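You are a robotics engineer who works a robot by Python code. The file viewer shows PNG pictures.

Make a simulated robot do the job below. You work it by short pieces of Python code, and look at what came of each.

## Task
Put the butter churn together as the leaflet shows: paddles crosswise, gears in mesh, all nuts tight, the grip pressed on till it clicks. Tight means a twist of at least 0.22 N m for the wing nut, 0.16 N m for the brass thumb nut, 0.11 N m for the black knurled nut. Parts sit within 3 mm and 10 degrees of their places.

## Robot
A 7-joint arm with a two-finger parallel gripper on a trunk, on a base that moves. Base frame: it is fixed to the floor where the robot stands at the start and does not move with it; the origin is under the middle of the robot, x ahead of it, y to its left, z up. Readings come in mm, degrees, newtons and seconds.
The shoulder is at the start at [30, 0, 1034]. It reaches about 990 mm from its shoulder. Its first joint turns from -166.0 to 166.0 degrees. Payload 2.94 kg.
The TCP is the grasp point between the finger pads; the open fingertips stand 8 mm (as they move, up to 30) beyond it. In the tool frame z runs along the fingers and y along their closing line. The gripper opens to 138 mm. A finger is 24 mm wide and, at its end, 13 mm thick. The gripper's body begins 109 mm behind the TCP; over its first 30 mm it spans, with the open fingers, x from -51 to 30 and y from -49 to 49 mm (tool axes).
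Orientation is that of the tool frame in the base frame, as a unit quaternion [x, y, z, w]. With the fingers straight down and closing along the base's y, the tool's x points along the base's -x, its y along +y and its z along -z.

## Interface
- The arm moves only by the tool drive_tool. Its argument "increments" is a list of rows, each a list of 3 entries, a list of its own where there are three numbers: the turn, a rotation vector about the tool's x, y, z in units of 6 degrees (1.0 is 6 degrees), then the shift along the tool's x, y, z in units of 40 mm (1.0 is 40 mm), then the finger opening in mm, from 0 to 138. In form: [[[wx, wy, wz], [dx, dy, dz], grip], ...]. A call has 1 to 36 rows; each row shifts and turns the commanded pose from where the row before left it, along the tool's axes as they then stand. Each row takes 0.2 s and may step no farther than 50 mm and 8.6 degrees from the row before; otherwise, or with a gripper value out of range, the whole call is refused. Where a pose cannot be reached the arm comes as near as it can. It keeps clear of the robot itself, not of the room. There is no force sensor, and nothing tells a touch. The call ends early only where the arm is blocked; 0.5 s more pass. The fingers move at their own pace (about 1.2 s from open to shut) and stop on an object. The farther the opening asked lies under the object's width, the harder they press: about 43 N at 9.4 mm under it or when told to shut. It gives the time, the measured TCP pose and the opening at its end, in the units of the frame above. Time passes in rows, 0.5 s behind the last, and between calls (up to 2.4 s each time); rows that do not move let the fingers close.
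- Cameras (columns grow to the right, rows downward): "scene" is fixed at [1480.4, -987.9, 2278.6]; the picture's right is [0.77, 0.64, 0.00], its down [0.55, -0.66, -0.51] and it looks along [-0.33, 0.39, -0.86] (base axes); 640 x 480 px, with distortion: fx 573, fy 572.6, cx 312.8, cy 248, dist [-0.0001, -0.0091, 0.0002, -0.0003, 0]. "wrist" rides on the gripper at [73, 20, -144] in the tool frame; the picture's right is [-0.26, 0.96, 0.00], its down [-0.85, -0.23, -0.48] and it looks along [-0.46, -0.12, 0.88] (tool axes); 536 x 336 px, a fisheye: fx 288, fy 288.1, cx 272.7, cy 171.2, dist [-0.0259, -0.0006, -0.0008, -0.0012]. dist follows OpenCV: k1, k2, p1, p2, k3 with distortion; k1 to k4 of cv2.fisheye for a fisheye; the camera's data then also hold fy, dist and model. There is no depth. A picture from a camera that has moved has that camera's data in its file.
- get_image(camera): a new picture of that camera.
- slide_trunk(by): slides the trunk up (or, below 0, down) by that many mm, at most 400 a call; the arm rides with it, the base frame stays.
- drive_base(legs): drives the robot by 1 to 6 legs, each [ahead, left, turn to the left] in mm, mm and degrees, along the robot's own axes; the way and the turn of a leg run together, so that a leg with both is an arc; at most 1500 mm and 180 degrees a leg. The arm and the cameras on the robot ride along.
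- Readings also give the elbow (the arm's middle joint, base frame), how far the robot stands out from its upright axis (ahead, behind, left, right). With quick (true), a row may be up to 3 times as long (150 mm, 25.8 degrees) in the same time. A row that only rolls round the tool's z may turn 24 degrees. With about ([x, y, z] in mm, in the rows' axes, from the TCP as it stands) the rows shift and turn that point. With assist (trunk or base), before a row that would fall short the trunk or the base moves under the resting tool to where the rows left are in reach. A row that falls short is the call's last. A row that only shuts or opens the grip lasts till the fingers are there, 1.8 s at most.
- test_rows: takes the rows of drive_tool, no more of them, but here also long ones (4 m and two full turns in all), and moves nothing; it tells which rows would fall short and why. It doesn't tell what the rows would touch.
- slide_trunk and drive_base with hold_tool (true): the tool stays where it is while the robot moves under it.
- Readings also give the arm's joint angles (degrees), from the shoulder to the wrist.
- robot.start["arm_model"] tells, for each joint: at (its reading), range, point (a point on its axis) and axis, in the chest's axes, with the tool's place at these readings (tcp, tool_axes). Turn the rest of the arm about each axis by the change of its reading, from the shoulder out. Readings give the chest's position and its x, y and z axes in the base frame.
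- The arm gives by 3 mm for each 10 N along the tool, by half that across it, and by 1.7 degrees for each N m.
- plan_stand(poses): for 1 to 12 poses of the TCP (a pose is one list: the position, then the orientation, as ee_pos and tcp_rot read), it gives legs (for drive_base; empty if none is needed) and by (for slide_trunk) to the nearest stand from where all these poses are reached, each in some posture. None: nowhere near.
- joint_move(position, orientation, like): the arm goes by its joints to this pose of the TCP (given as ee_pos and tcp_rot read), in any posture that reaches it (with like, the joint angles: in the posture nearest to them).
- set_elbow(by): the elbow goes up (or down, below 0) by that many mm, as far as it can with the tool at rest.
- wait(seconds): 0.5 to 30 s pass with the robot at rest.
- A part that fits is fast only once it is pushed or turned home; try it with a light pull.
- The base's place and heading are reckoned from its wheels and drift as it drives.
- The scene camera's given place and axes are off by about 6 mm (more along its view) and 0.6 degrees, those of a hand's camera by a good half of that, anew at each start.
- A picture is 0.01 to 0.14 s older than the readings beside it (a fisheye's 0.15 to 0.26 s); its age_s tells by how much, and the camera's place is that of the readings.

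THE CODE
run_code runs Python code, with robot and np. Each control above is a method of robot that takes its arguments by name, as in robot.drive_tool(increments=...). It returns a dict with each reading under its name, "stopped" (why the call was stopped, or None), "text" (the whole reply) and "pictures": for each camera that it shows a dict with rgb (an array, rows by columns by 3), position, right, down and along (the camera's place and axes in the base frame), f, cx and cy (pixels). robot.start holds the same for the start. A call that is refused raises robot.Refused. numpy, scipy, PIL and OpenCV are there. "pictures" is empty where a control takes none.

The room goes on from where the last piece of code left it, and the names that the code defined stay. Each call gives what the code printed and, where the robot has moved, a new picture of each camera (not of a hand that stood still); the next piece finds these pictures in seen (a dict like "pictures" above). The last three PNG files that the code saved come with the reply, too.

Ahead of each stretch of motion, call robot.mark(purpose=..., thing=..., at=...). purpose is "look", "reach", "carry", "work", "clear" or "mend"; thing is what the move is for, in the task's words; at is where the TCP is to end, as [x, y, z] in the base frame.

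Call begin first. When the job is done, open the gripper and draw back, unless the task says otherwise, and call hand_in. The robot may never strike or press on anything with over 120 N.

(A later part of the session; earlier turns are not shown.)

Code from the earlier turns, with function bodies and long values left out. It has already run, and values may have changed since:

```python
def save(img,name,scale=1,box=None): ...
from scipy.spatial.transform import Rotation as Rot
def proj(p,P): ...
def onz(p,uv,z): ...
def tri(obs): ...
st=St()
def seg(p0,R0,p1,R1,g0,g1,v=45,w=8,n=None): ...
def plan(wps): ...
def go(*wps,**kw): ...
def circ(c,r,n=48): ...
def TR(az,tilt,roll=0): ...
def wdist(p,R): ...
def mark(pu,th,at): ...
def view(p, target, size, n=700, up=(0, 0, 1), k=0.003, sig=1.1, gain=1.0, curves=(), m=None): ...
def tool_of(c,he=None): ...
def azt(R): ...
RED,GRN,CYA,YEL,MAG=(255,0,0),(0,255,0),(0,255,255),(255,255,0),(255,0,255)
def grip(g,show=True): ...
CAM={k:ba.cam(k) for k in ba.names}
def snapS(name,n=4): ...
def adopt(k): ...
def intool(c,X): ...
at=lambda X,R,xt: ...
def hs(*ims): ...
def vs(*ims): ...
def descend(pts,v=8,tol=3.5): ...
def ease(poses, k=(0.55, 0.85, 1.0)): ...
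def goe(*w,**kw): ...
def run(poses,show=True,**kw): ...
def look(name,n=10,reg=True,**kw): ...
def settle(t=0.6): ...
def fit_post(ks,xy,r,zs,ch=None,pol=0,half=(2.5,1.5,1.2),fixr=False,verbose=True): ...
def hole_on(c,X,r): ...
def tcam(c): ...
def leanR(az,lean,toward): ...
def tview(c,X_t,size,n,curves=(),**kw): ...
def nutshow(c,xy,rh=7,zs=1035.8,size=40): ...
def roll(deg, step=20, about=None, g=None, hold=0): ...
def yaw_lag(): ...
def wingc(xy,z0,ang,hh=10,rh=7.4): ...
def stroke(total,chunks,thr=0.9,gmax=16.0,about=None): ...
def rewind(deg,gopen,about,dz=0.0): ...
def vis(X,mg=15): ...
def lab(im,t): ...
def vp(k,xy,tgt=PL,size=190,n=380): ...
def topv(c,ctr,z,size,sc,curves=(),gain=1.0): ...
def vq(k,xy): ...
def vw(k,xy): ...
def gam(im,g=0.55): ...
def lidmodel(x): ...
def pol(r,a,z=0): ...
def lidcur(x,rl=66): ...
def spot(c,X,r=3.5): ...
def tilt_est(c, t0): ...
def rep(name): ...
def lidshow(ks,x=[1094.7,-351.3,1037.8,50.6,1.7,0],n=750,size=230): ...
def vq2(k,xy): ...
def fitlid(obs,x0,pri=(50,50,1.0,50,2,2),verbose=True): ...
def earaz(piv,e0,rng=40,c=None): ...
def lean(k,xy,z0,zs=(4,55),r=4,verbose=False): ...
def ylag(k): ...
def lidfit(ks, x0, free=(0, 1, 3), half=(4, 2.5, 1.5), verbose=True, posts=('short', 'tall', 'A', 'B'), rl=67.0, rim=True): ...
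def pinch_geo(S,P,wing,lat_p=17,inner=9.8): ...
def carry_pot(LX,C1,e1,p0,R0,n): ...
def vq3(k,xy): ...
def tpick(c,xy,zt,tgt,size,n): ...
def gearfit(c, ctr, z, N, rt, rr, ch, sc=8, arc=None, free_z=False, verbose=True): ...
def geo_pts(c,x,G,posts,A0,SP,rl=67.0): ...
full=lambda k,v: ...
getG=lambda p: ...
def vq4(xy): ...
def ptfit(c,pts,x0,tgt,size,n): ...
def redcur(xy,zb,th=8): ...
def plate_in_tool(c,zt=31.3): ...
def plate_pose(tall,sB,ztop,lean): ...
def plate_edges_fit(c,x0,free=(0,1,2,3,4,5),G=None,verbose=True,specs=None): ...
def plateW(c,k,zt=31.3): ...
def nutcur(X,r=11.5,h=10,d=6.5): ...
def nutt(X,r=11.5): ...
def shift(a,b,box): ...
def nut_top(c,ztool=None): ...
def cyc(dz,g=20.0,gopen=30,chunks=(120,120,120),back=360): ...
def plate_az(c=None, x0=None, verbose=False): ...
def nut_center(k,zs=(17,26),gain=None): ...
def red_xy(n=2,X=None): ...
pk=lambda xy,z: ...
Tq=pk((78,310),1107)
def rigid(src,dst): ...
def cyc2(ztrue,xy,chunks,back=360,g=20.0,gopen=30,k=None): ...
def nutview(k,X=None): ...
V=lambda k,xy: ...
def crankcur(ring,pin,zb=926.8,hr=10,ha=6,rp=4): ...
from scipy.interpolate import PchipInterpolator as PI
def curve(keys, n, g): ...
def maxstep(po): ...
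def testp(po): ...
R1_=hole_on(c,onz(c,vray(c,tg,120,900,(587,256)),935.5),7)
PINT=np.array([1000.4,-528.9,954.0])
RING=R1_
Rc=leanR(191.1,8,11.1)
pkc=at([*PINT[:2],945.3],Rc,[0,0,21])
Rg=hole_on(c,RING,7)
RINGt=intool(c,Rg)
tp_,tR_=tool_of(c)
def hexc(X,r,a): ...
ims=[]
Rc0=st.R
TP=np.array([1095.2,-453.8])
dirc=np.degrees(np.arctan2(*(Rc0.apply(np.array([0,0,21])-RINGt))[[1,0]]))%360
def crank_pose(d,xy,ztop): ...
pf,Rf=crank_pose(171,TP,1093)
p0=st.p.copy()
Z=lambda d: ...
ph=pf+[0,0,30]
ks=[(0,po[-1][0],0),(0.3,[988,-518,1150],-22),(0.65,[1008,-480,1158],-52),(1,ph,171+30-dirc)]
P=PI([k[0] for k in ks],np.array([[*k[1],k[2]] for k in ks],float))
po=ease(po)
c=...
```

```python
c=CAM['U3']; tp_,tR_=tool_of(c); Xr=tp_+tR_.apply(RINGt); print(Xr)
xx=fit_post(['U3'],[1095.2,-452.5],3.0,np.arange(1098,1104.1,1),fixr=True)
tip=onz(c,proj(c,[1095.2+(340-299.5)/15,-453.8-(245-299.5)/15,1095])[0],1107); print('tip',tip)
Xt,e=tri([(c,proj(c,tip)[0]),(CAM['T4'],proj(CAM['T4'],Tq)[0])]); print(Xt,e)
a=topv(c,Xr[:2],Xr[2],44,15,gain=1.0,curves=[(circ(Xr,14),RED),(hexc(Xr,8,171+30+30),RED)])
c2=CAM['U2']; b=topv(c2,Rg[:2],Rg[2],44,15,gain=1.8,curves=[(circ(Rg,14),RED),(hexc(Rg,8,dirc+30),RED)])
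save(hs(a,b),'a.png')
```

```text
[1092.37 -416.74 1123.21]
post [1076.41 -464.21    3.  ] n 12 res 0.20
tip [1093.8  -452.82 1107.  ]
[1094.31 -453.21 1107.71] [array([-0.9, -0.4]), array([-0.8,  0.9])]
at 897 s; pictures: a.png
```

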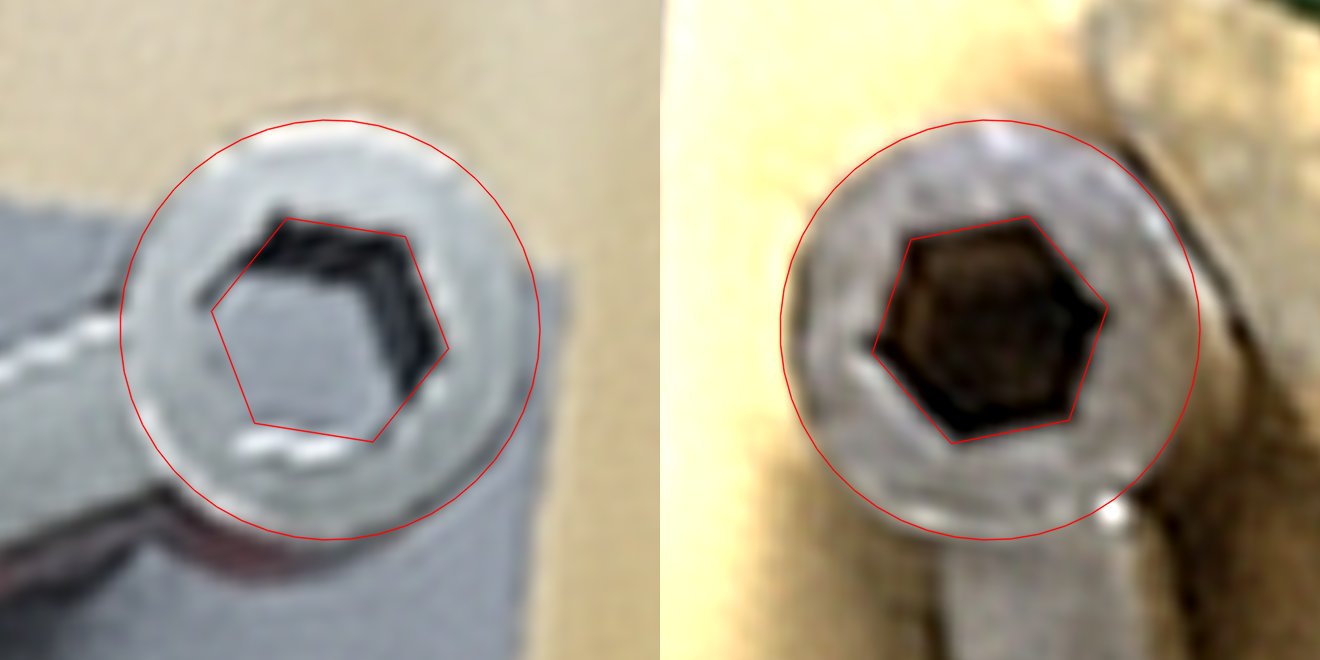

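```python
adopt('U3'); RINGt=intool(CAM['U3'],Xr+[-0.3,0.15,-0.2]); TP=np.array([1094.7,-452.7])
p1,R1=crank_pose(172,TP,1121); p2,_=crank_pose(172,TP,1106.8)
po=ease(plan([dict(p=p1,R=R1,w=7.5)]))+ease(seg(p1,R1,p2,R1,0,0,v=7)); run(po); settle(0.6); look('U4',n=6); c=CAM['U4']
tp_,tR_=tool_of(c); Xr=tp_+tR_.apply(RINGt); print(Xr)
cur=[(hexc(Xr,8,172+30),GRN),(hexc([*TP,1095],7.7,22),CYA),(circ([*TP,1107],2.3),YEL),(circ(Xr,14),GRN)]
save(hs(view(c,[*TP,1100],44,700,gain=1.2,curves=cur),view(c,[*TP,1100],44,700,gain=1.2)),'a.png')
```

```text
t 899.0 pos [1027.8 -442.4 1138. ] err [ 1.9 -1.9  0.6] rot err [-0.04 -0.11  0.32] gap 8.0 J [41.4, 47.1, -2.8, 55.9, -3.1, 82.9, -39.1] stop None
U4 n 2717 med px 0.13 tool [1026.96 -441.2  1137.3 ] [82.   -7.87 -0.14] d [ 0.1   0.03 -0.24 -0.45  0.13  0.64] sd [0.02 0.01 0.   0.08 0.09 0.05] vs cmd 
   true - cmd [ 0.99 -0.78 -0.11] [-0.11 -0.05  0.04]
[1095.73 -453.49 1106.77]
at 900 s; pictures: scene, wrist, a.png
```

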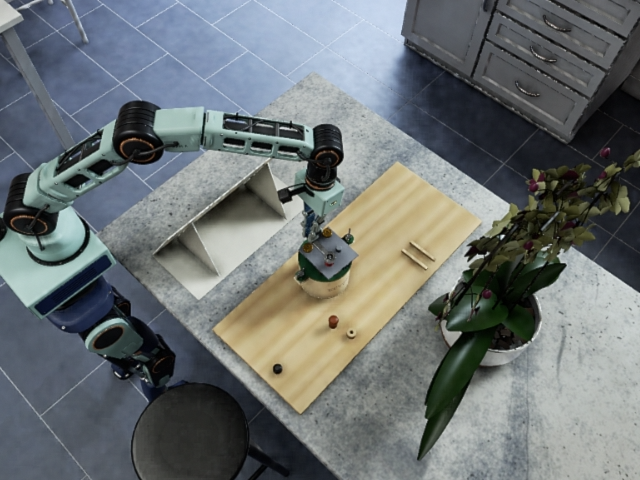

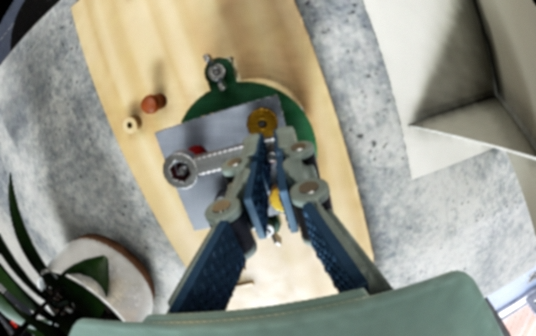

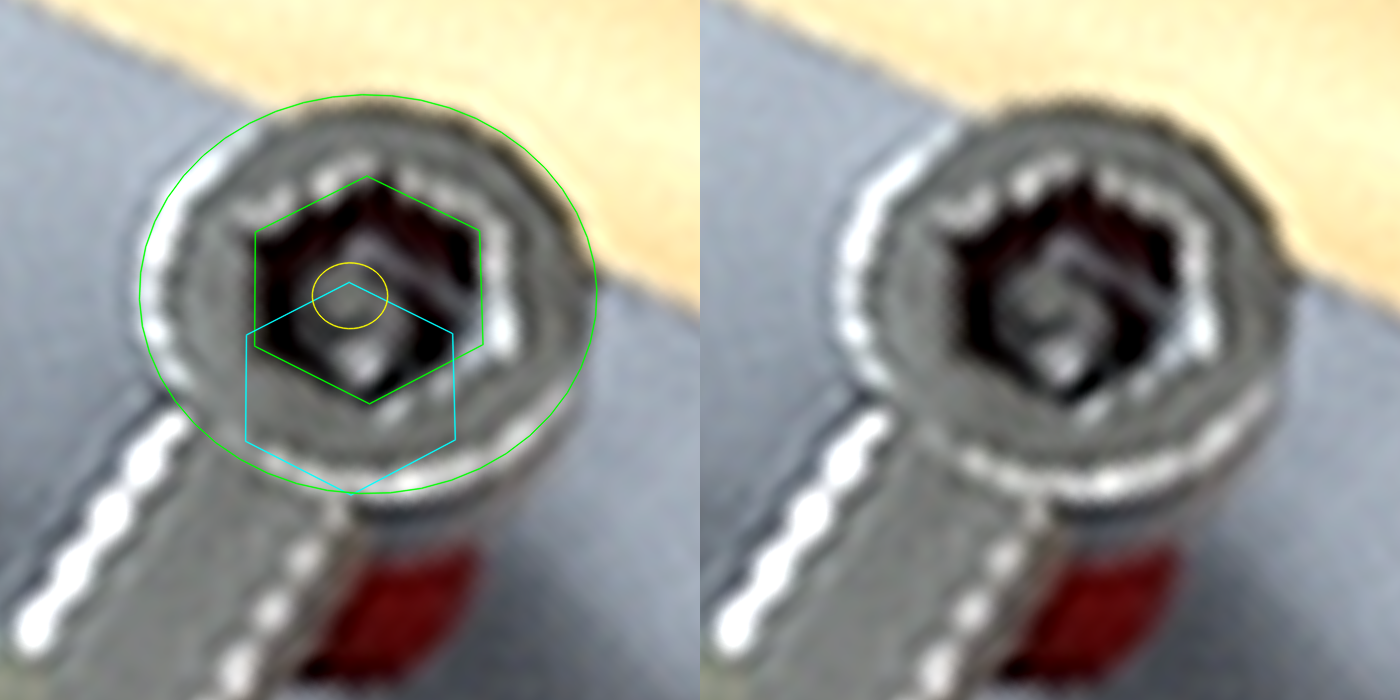

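```python
adopt('U4'); P_=lambda z: crank_pose(172,TP,z)[0]; R1=crank_pose(172,TP,1100)[1]
go(dict(p=P_(1105.5),R=R1,n=1),dict(p=P_(1099.5),v=3),show=False); settle(0.5); look('U5',n=6); c=CAM['U5']
tp_,tR_=tool_of(c); Xr=tp_+tR_.apply(RINGt); print(Xr)
cur=[(hexc(Xr,8,172+30),GRN),(hexc([*TP,1095],7.7,22),CYA),(circ([*TP,1107],2.3),YEL),(circ(Xr,14),GRN)]
save(hs(view(c,[*TP,1100],44,700,gain=1.2,curves=cur),view(c,[*TP,1100],44,700,gain=1.2)),'a.png')
```

```text
U5 n 2690 med px 0.13 tool [1025.97 -440.55 1130.84] [82.   -7.88 -0.09] d [ 0.1   0.02 -0.27  0.15  0.89  1.31] sd [0.02 0.01 0.   0.08 0.08 0.05] vs cmd 
   true - cmd [ 0.01 -0.12  0.72] [-0.12  0.    0.04]
[1094.72 -452.84 1100.24]
at 901 s; pictures: scene, wrist, a.png
```

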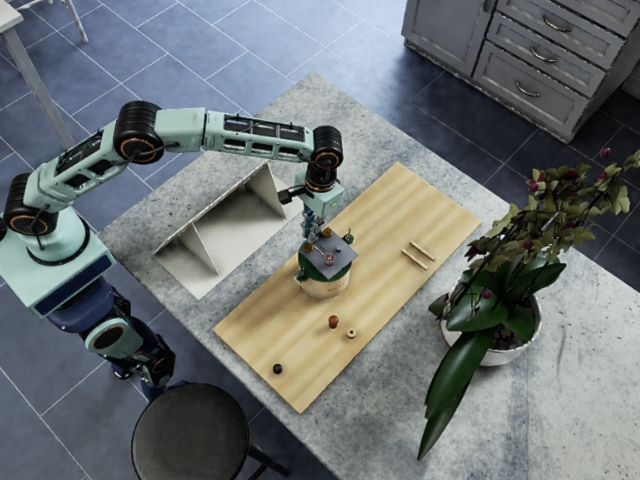

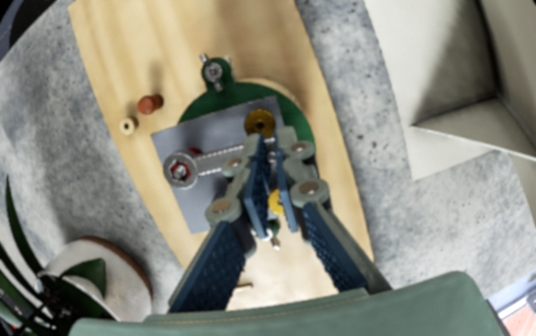

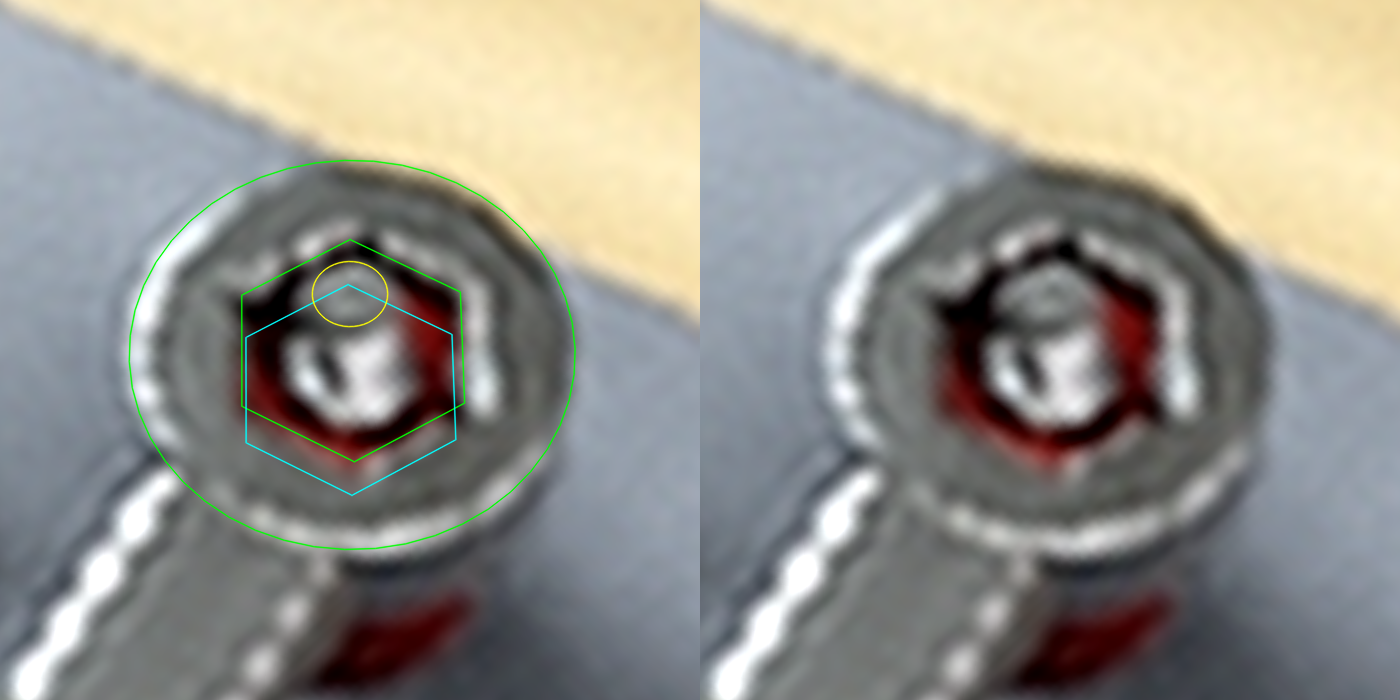

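```python
descend([P_(1094.5),P_(1091.3)],v=3,tol=2.2); settle(0.5); look('U6',n=6); c=CAM['U6']
tp_,tR_=tool_of(c); Xr=tp_+tR_.apply(RINGt); print(Xr)
cur=[(hexc(Xr,8,172+30),GRN),(hexc([*TP,1095],7.7,22),CYA),(circ([*TP,1107],2.3),YEL),(circ(Xr,14),GRN)]
save(hs(view(c,[*TP,1100],44,700,gain=1.2,curves=cur),view(c,[*TP,1100],44,700,gain=1.2)),'a.png')
```

```text
at [1026.  -440.4 1125.1] lag [ 0.18 -0.84  1.28] gap 8.0
at [1026.  -440.4 1121.9] lag [ 0.28 -1.94  2.38] gap 8.0
BLOCKED?
U6 n 2636 med px 0.13 tool [1024.92 -440.94 1124.78] [82.15 -7.73 -0.77] d [ 0.02  0.02 -0.35  0.05  0.01  0.7 ] sd [0.02 0.01 0.   0.08 0.08 0.05] vs cmd 
   true - cmd [-1.04 -0.52  2.87] [-0.07 -0.69  0.19]
[1094.06 -453.03 1095.02]
at 903 s; pictures: scene, wrist, a.png
```

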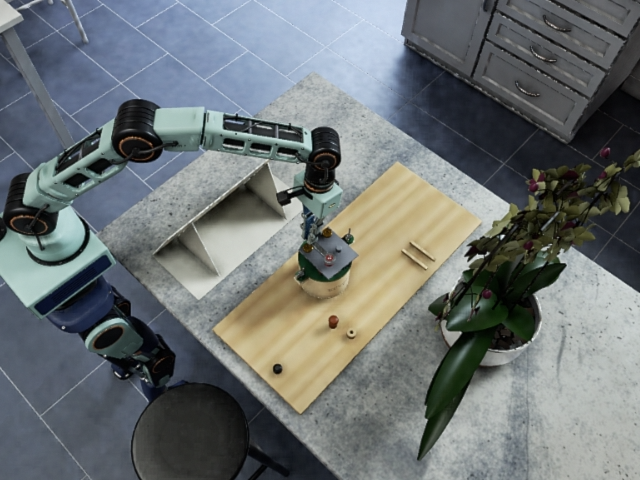

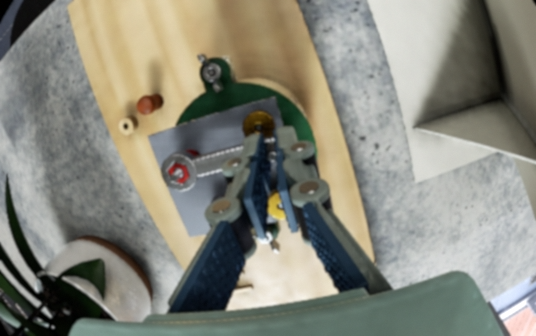

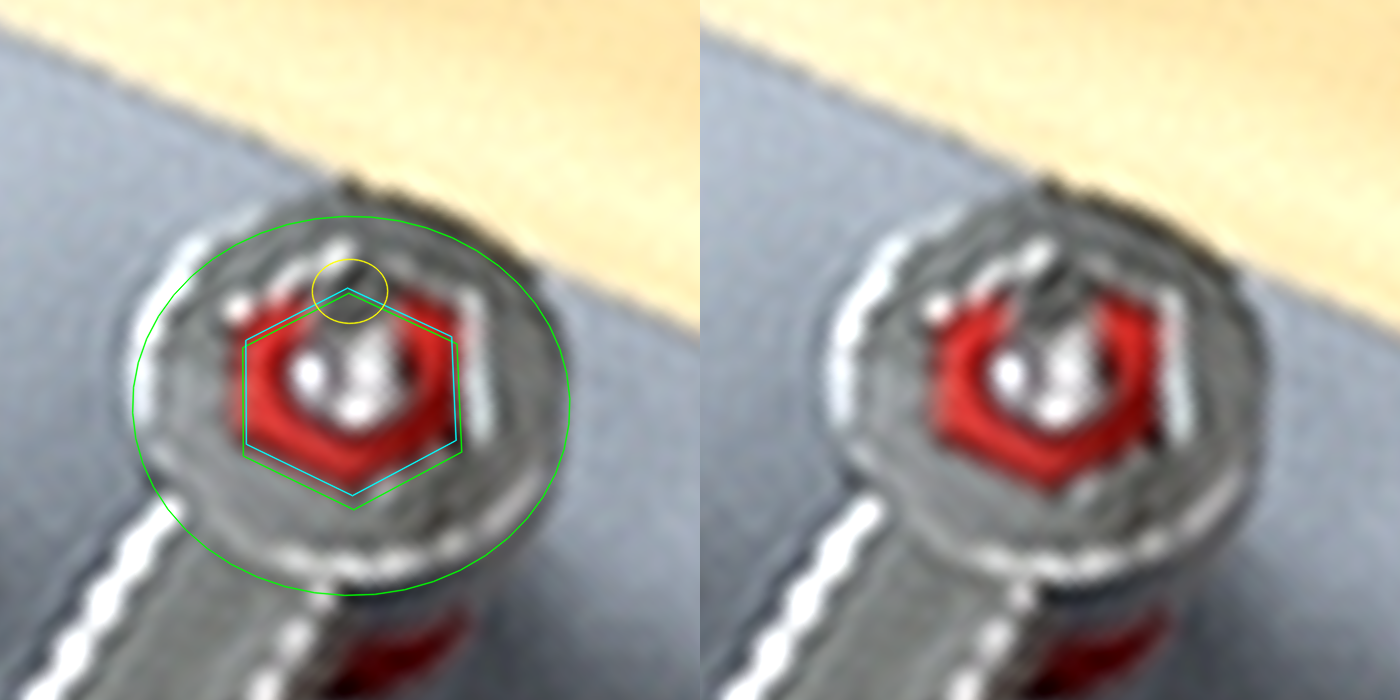

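```python
BN=np.array([1143,-697,934.]); GR=np.array([1170,-518,946.])
print([(d,k,e) for d,k,uv,e in vis(BN) if k[0]!='S'][:30]); print([(d,k,e) for d,k,uv,e in vis(GR) if k[0]!='S'][:50])
ks=['P1','Q2','R1','J2']; k2=['P1','R1','R2','Q3']
save(vs(hs(*[lab(view(CAM[k],BN,44,380,gain=2.2),k) for k in ks]),hs(*[lab(view(CAM[k],BN,44,380,gain=2.2),k) for k in ['B1','B2','C1','O1']]),hs(*[lab(view(CAM[k],GR,70,380,gain=1.4),k) for k in k2])),'a.png')
```

```text
[(166, 'C2', 59), (210, 'C1', 65), (242, 'P1', 65), (275, 'J2', 44), (284, 'A3', 44), (284, 'A4', 43), (291, 'O1', 42), (295, 'B2', 28), (325, 'B1', 36), (350, 'Q1', 66), (368, 'K17', 50), (369, 'K16', 50), (370, 'K15', 49), (372, 'A5', 57), (385, 'K18', 46), (386, 'K19', 46), (387, 'K20', 46), (391, 'K14', 46), (393, 'N5', 45), (396, 'N4', 46), (401, 'N3', 46), (405, 'L6', 43), (405, 'O5', 44), (408, 'N2', 49), (409, 'R6', 51), (413, 'P5', 48), (414, 'O4', 45), (414, 'R10', 49), (415, 'R5', 51), (415, 'R9', 49)]
[(199, 'A4', 67), (200, 'A3', 67), (203, 'N1', 62), (217, 'K2', 50), (232, 'R2', 43), (237, 'K1', 53), (239, 'R1', 46), (241, 'C2', 33), (253, 'C4', 47), (271, 'C1', 41), (274, 'P1', 49), (276, 'A2', 66), (292, 'K14', 67), (294, 'A8', 40), (295, 'A7', 40), (299, 'M4', 64), (299, 'Q3', 33), (300, 'B4', 42), (301, 'K10', 63), (307, 'Q2', 36), (310, 'K12', 60), (310, 'K13', 60), (312, 'C3', 56), (316, 'A6', 44), (321, 'C5', 57), (321, 'C6', 57), (321, 'O5', 57), (322, 'R9', 69), (323, 'R8', 69), (324, 'R7', 69), (325, 'K22', 55), (326, 'C7', 58), (329, 'L2', 54), (329, 'L3', 54), (329, 'L4', 54), (329, 'O1', 34), (330, 'K21', 54), (332, 'O4', 59), (333, 'K18', 53), (333, 'K19', 53), (333, 'K20', 53), (338, 'P5', 61), (339, 'P6', 60), (340, 'F4', 48), (342, 'L6', 51), (342, 'T6', 63), (343, 'B3', 49), (343, 'T9',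 61), (345, 'T8', 62), (346, 'G6', 51)]
at 903 s; pictures: a.png
```

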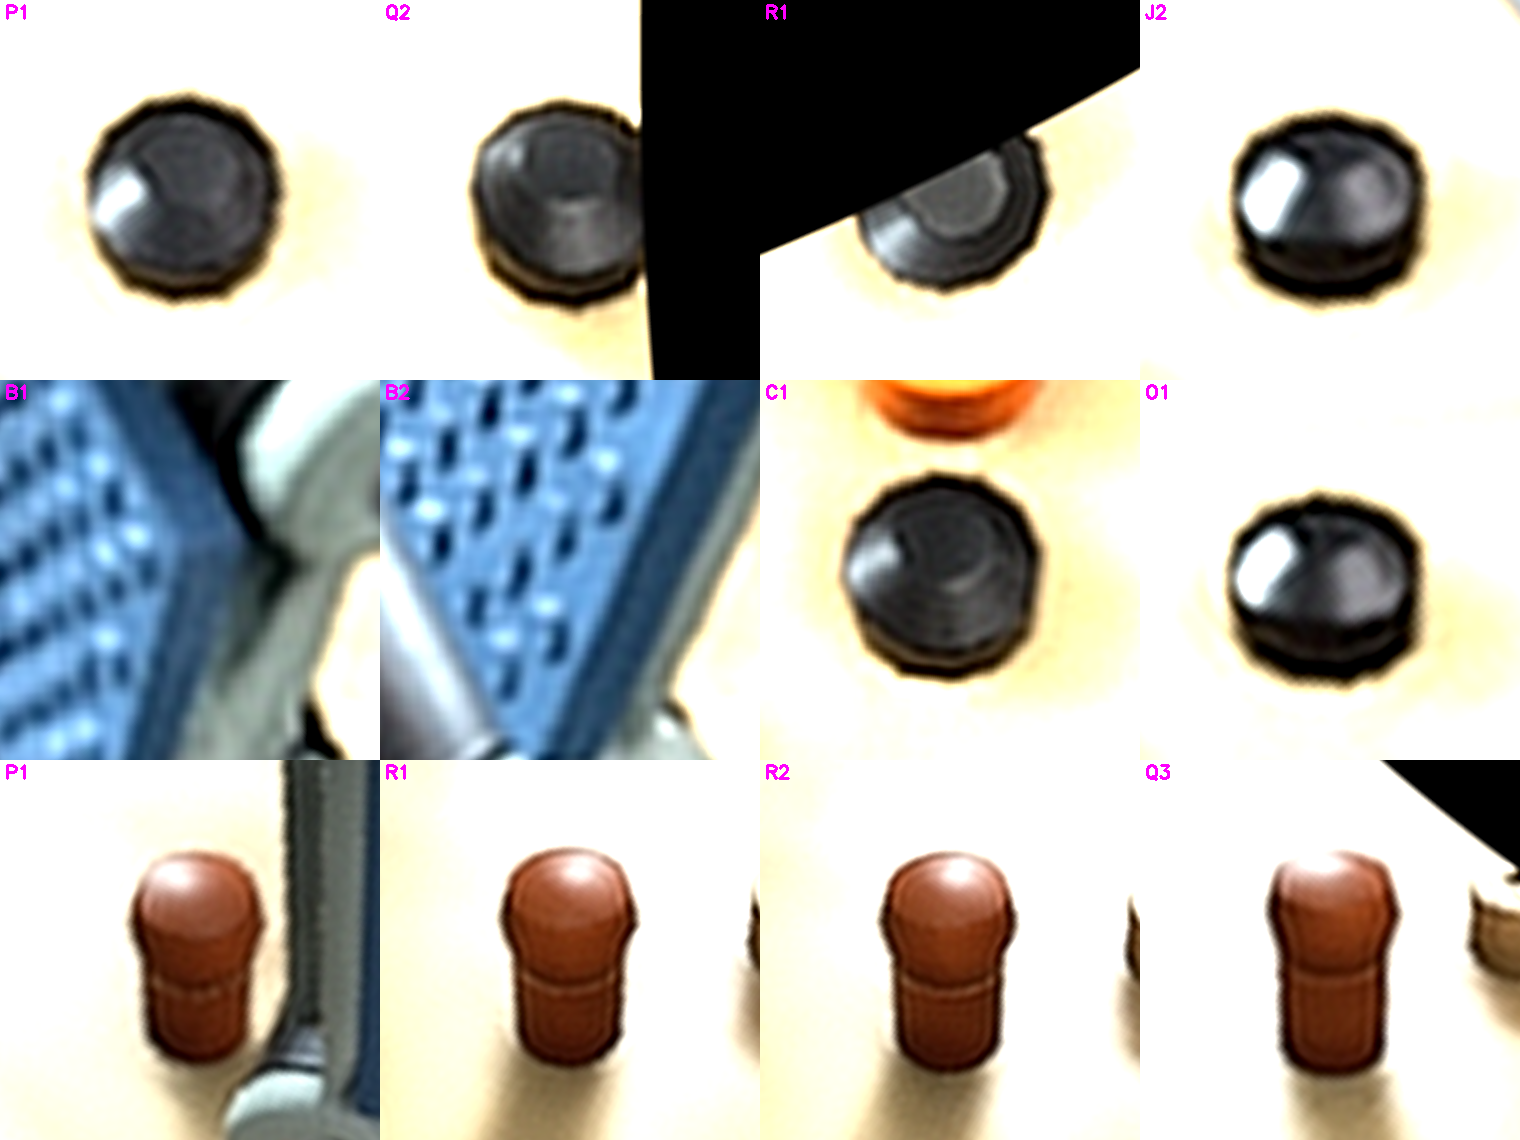

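```python
Vb=lambda k,xy: vp(k,xy,BN,44,380)
X,e=tri([Vb('P1',(184,198)),Vb('J2',(1329-1140,207)),Vb('C1',(942-760,576-380)),Vb('O1',(1326-1140,590-380))]); print(X,e); BNc=X
Vg=lambda k,xy: vp(k,xy,GR,70,380)
X,e=tri([Vg('P1',(198,915-760)),Vg('R1',(569-380,913-760)),Vg('Q3',(1334-1140,912-760))]); print(X,e); GRc=X
def bncur(X,zb=927.2): return [(circ([*X[:2],zb],11),CYA),(circ([*X[:2],zb+8],11),RED),(circ([*X[:2],zb+12.5],5.5),YEL)]
def grcur(X,zb=927.2): return [(circ([*X[:2],zb],9.5),CYA),(circ([*X[:2],zb+20],9.5),CYA),(circ([*X[:2],zb+33],11.8),RED),(circ([*X[:2],zb+40],7),YEL)]
save(vs(hs(*[lab(view(CAM[k],BN,44,380,gain=2.2,curves=bncur(BNc)),k) for k in ['P1','J2','C1','O1']]),hs(*[lab(view(CAM[k],GR,70,380,gain=1.2,curves=grcur(GRc)),k) for k in ['P1','R1','Q3','T9']])),'a.png')
```

```text
[1143.54 -696.65  930.7 ] [array([-0. , -0.1]), array([ 0.4, -0.4]), array([-0.7, -0.2]), array([-0.1,  0.2])]
[1170.22 -519.18  955.64] [array([ 0.3, -0.8]), array([ 0.2, -1.1]), array([-0.6,  0.6])]
at 903 s; pictures: a.png
```

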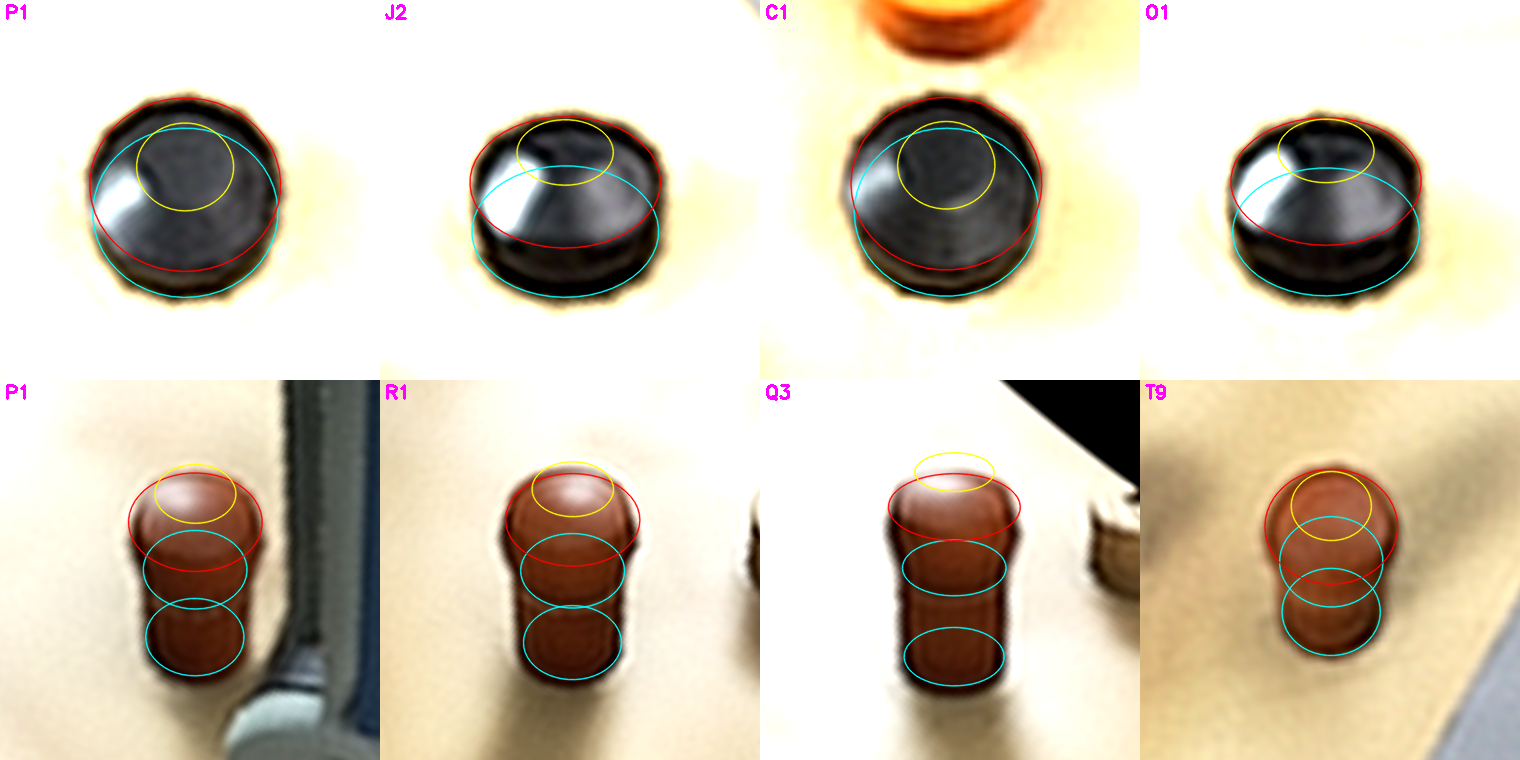

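```python
adopt('U6'); p0,R0=st.p.copy(),st.R; BN=np.array([1143.5,-696.7]); a0=azt(R0)[0]
mark('clear','crank',p0+[0,0,30])
run([(p0+[0,0,2],R0,22),(p0+[0,0,18],R0,22)],show=False)
mark('reach','black knurled nut',[*BN,959.5])
po=curve([(0,st.p,a0,7.7,a0+180),(0.12,p0+[3,-8,40],a0+3,7,a0+180),(0.42,[1085,-560,1150],115,3,a0+180),(0.72,[1135,-672,1060],142,0,a0+180),(1,[*BN,982],150,0,a0+180)],13,34); po=ease(po); print(maxstep(po))
if testp(po):
    run(po); settle(0.6); look('V1',n=6); snapS('S29'); c=CAM['V1']
    save(hs(view(c,[*BN,932],50,600,gain=2,curves=bncur(BN)),view(CAM['S29'],[1064,-432,1070],200,600)),'a.png')
```

```text
(np.float64(44.9), np.float64(9.06))
every row is in reach
Traceback (most recent call last):
  File "code244", line 7, in <module>
    run(po); settle(0.6); look('V1',n=6); snapS('S29'); c=CAM['V1']
    ~~~^^^^
  File "code60", line 5, in run
    p0,R0=st.p.copy(),st.R; r=_run(poses,show,**kw)
                              ~~~~^^^^^^^^^^^^^^^^^
  File "code8", line 37, in run
    r=robot.drive_tool(increments=rows_from(ch),**kw)
Refused: row 4 steps farther than a row can; nothing moved
at 904 s; pictures: scene, wrist
```

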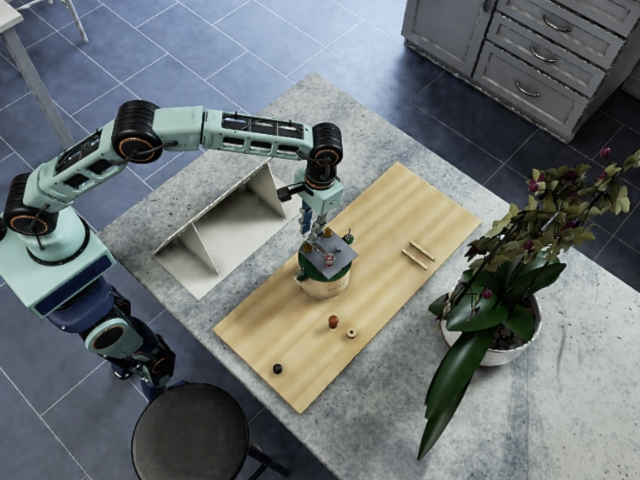

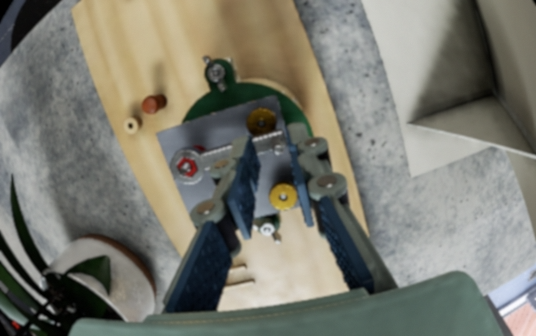

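```python
look('U7',n=6); c=CAM['U7']; cur=[(circ([*TP,1097.5],14),GRN),(hexc([*TP,1097.5],7.7,22),CYA),(circ([*TP,1107],2.3),YEL)]
pin=np.r_[TP,0]+pol(70,172)
save(hs(view(c,[*TP,1100],44,600,gain=1.2,curves=cur),view(c,[*pin[:2],1106],44,600,gain=1.4,curves=[(circ([*pin[:2],1116],3.75),CYA),(circ([*pin[:2],1096],3.75),CYA)])),'b.png')
po=curve([(0,st.p,a0,7.7,a0+180),(0.12,p0+[3,-8,40],a0+3,7,a0+180),(0.42,[1085,-560,1150],115,3,a0+180),(0.72,[1135,-672,1060],142,0,a0+180),(1,[*BN,982],150,0,a0+180)],15,34); po=ease(po); print(maxstep(po))
run(po); settle(0.6); look('V1',n=6); snapS('S29'); c=CAM['V1']
save(hs(view(c,[*BN,932],50,600,gain=2,curves=bncur(BN)),view(CAM['S29'],[1064,-432,1070],200,600)),'a.png')
```

```text
U7 n 2723 med px 0.13 tool [1025.91 -441.65 1141.  ] [81.62 -7.66 -0.18] d [ 0.08 -0.11 -0.37 -0.71 -0.77  1.49] sd [0.02 0.01 0.   0.08 0.09 0.05] vs cmd 
   true - cmd [ 0.99 -0.71 -1.78] [ 0.15  0.58 -0.52]
(np.float64(39.3), np.float64(8.02))
t 907.6 pos [1142.5 -699.   976.9] err [-1.  -2.3 -5.1] rot err [-0.04  0.72 -0.47] gap 34.0 J [77.8, 50.4, 9.3, 78.0, -8.8, 53.0, -130.1] stop None
V1 n 352 med px 0.23 tool [1140.72 -698.13  977.63] [149.36   0.57   0.46] d [-0.07  0.02 -0.24 -0.45  0.01  0.11] sd [0.05 0.08 0.04 0.3  0.16 0.27] vs cmd 
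   true - cmd [-2.78 -1.43 -4.37] [-0.11  0.72 -0.64]
at 908 s; pictures: scene, wrist, b.png, a.png
```

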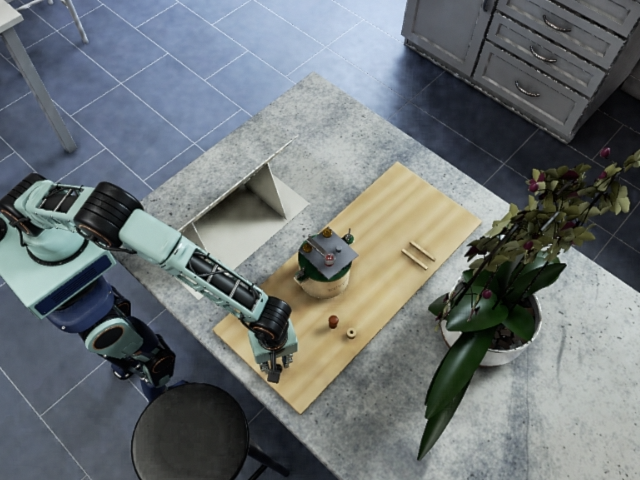

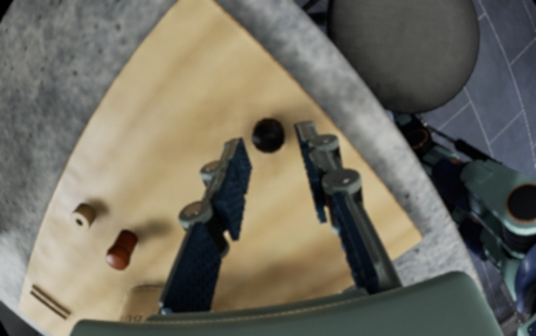

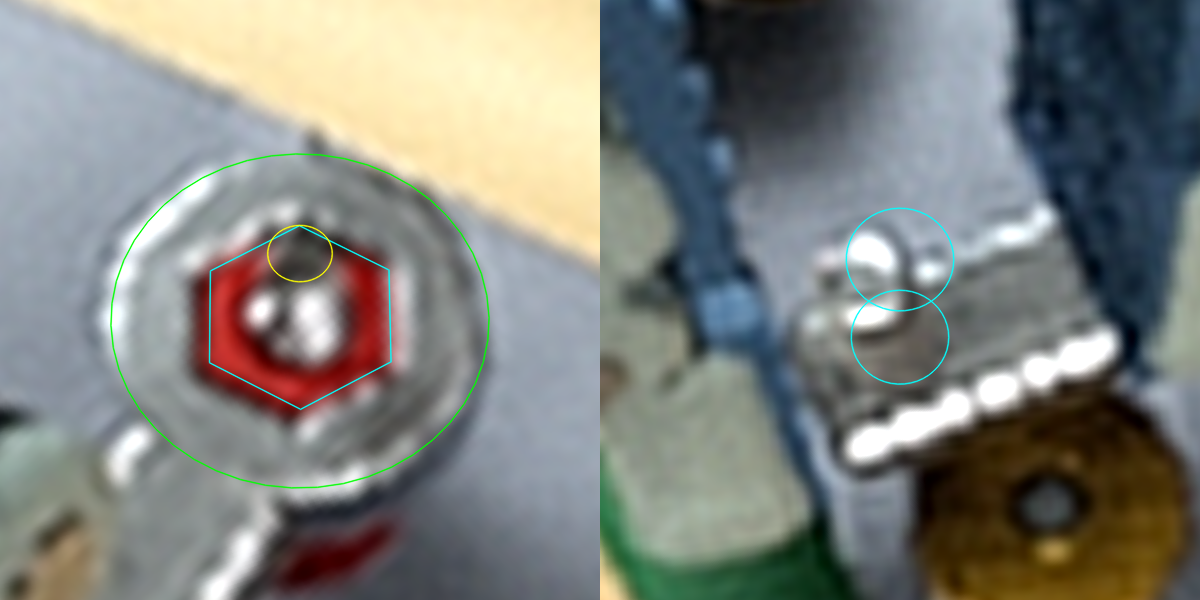

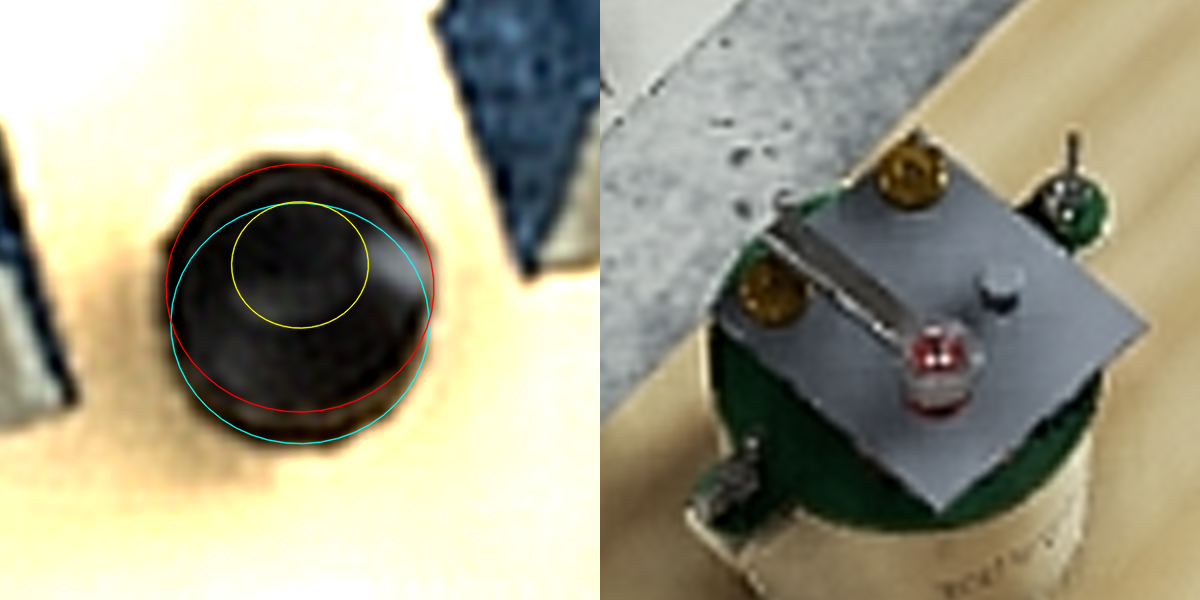

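```python
adopt('V1'); BN=np.array([1143.2,-696.8])
goe(dict(p=[*BN,968],R=TR(150,0),g=32,n=1),dict(p=[*BN,959.6],g=30,v=9)); grip(0); settle(0.5); look('V2',n=6); c=CAM['V2']; tp_,tR_=tool_of(c)
zb=tp_[2]-927.2; print(zb)
def bnt(X): return [(circ(X,11.2),CYA),(circ(X-[0,0,8],11.2),RED),(circ(X-[0,0,12.5],5.5),YEL)]
BNt=np.array([0,0,zb]); save(tview(c,BNt+[0,0,-5],44,700,gain=2.2,curves=bnt(BNt)),'a.png')
```

```text
t 909.3 pos [1144.9 -697.3  960.2] err [ 1.7 -0.5  0.6] rot err [-0.03 -0.11  0.58] gap 29.9 J [77.6, 51.8, 9.2, 78.3, -9.4, 50.6, -130.5] stop None
t 910.1 pos [1144.9 -697.5  960.1] err [ 1.7 -0.7  0.5] rot err [-0.03 -0.11  0.58] gap 23.5 J [77.6, 51.8, 9.2, 78.3, -9.4, 50.6, -130.5] stop None
V2 n 257 med px 0.21 tool [1142.83 -697.11  961.13] [150.27  -0.12   0.2 ] d [-0.15  0.04 -0.33 -1.28 -1.02  0.15] sd [0.07 0.11 0.06 0.36 0.2  0.44] vs cmd 
   true - cmd [-0.37 -0.31  1.53] [-0.23 -0.01  0.27]
33.9254088928966
at 911 s; pictures: scene, wrist, a.png
```

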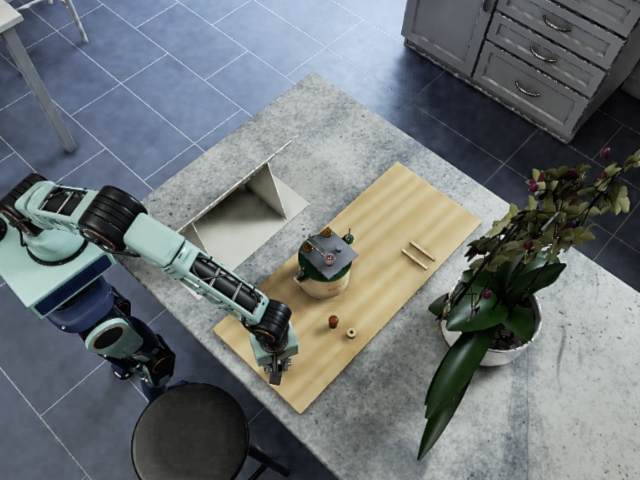

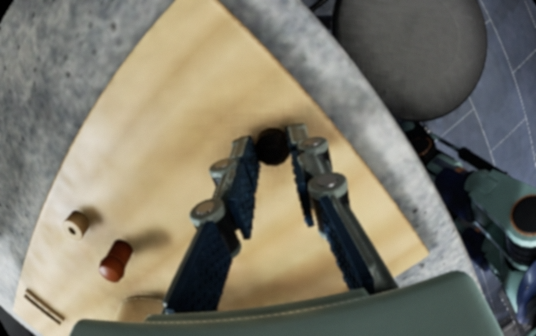

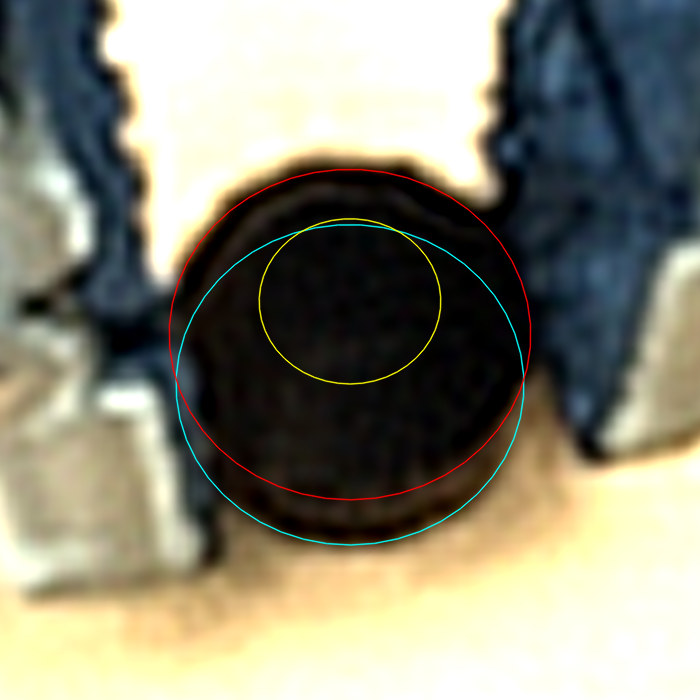

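```python
adopt('V2'); BNt=np.array([-0.3,0,33.9]); mark('carry','black knurled nut',[*TP,1135])
po=curve([(0,st.p,150.3,0,0),(0.12,st.p+[0,1,30],153,0,0),(0.5,[1125,-625,1125],180,0,0),(0.8,[1102,-505,1172],203,0,0),(1,[*TP,1168],212,0,0)],13,0); po=ease(po); print(maxstep(po))
if testp(po):
    run(po); settle(0.7); look('V3',n=6); c=CAM['V3']
    cur=[(circ([*TP,1097.5],14),GRN),(hexc([*TP,1097.5],7.7,22),CYA),(circ([*TP,1107],2.3),YEL)]
    save(hs(view(c,[*TP,1103],50,700,gain=1.3,curves=cur),tview(c,BNt+[0,0,-5],44,700,gain=2.0,curves=bnt(BNt))),'a.png')
```

```text
(np.float64(38.1), np.float64(6.38))
every row is in reach
t 914.1 pos [1094.9 -454.  1169.7] err [ 0.2 -1.3  1.7] rot err [0.22 0.06 0.17] gap 23.5 J [58.6, 52.6, 24.1, 42.9, -18.8, 87.0, -168.6] stop None
V3 n 2149 med px 0.13 tool [1095.27 -454.12 1169.96] [-148.03   -0.06   -0.11] d [-0.09  0.02 -0.19  1.58 -0.42 -0.94] sd [0.02 0.01 0.01 0.11 0.14 0.11] vs cmd 
   true - cmd [ 0.57 -1.42  1.96] [ 0.12  0.01 -0.03]
at 915 s; pictures: scene, wrist, a.png
```

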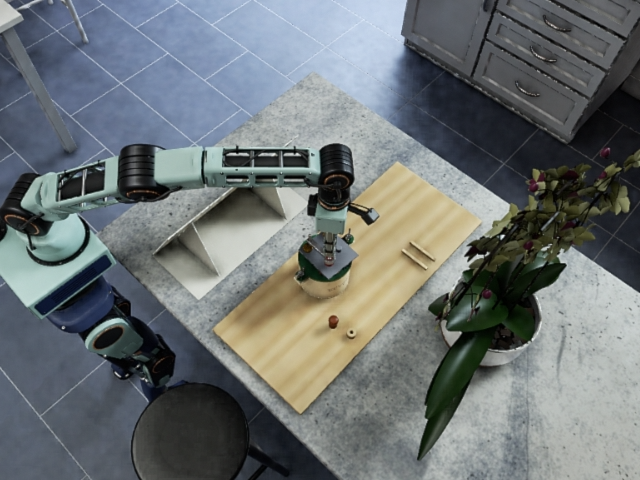

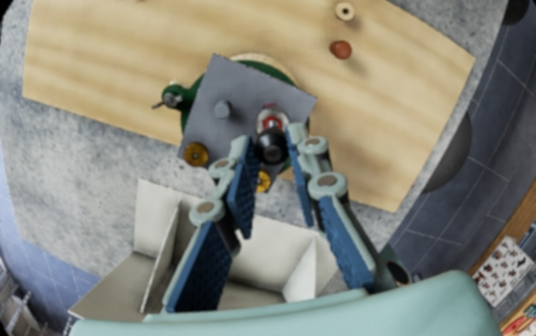

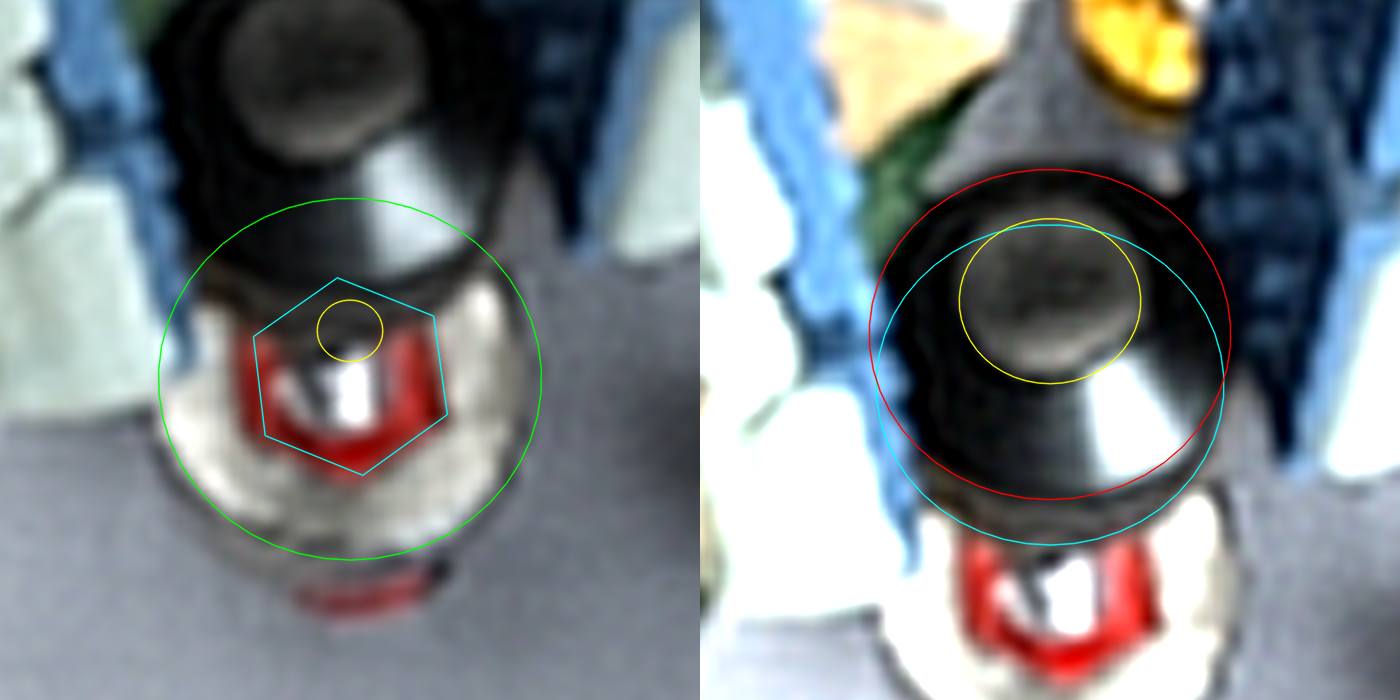

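```python
adopt('V3'); TP=np.array([1095.5,-453.1]); R=TR(212,0); P_=lambda zb: at([*TP,zb],R,BNt)
goe(dict(p=P_(1122),R=R,n=1),dict(p=P_(1109.5),v=8)); settle(0.6); look('V4',n=6); c=CAM['V4']; tp_,tR_=tool_of(c); print(tp_+tR_.apply(BNt))
KNB=np.array([1089.5,-411,1081.]); NA=np.array([1039.6,-394.5,1081])
save(vs(*[hs(*[lab(view(CAM[k],X,36,400,gain=1.4,curves=[(circ(X,r),CYA)]),k) for X,r in((KNB,7),(NA,11.6),(np.r_[TP,1097.5],14))]) for k in('V3','V4')]),'a.png')
```

```text
t 915.9 pos [1094.9 -452.6 1140.5] err [-0.8  0.4 -2.9] rot err [ 0.28 -0.16  0.17] gap 23.5 J [59.1, 53.0, 23.9, 47.0, -18.9, 82.8, -167.9] stop None
V4 n 1889 med px 0.14 tool [1095.23 -452.54 1141.87] [-148.02   -0.09   -0.11] d [-0.15  0.06 -0.25  0.84 -0.36 -0.72] sd [0.02 0.02 0.01 0.11 0.14 0.11] vs cmd 
   true - cmd [-0.53  0.4  -1.53] [ 0.14 -0.02 -0.02]
[1094.98 -452.62 1107.97]
at 917 s; pictures: scene, wrist, a.png
```

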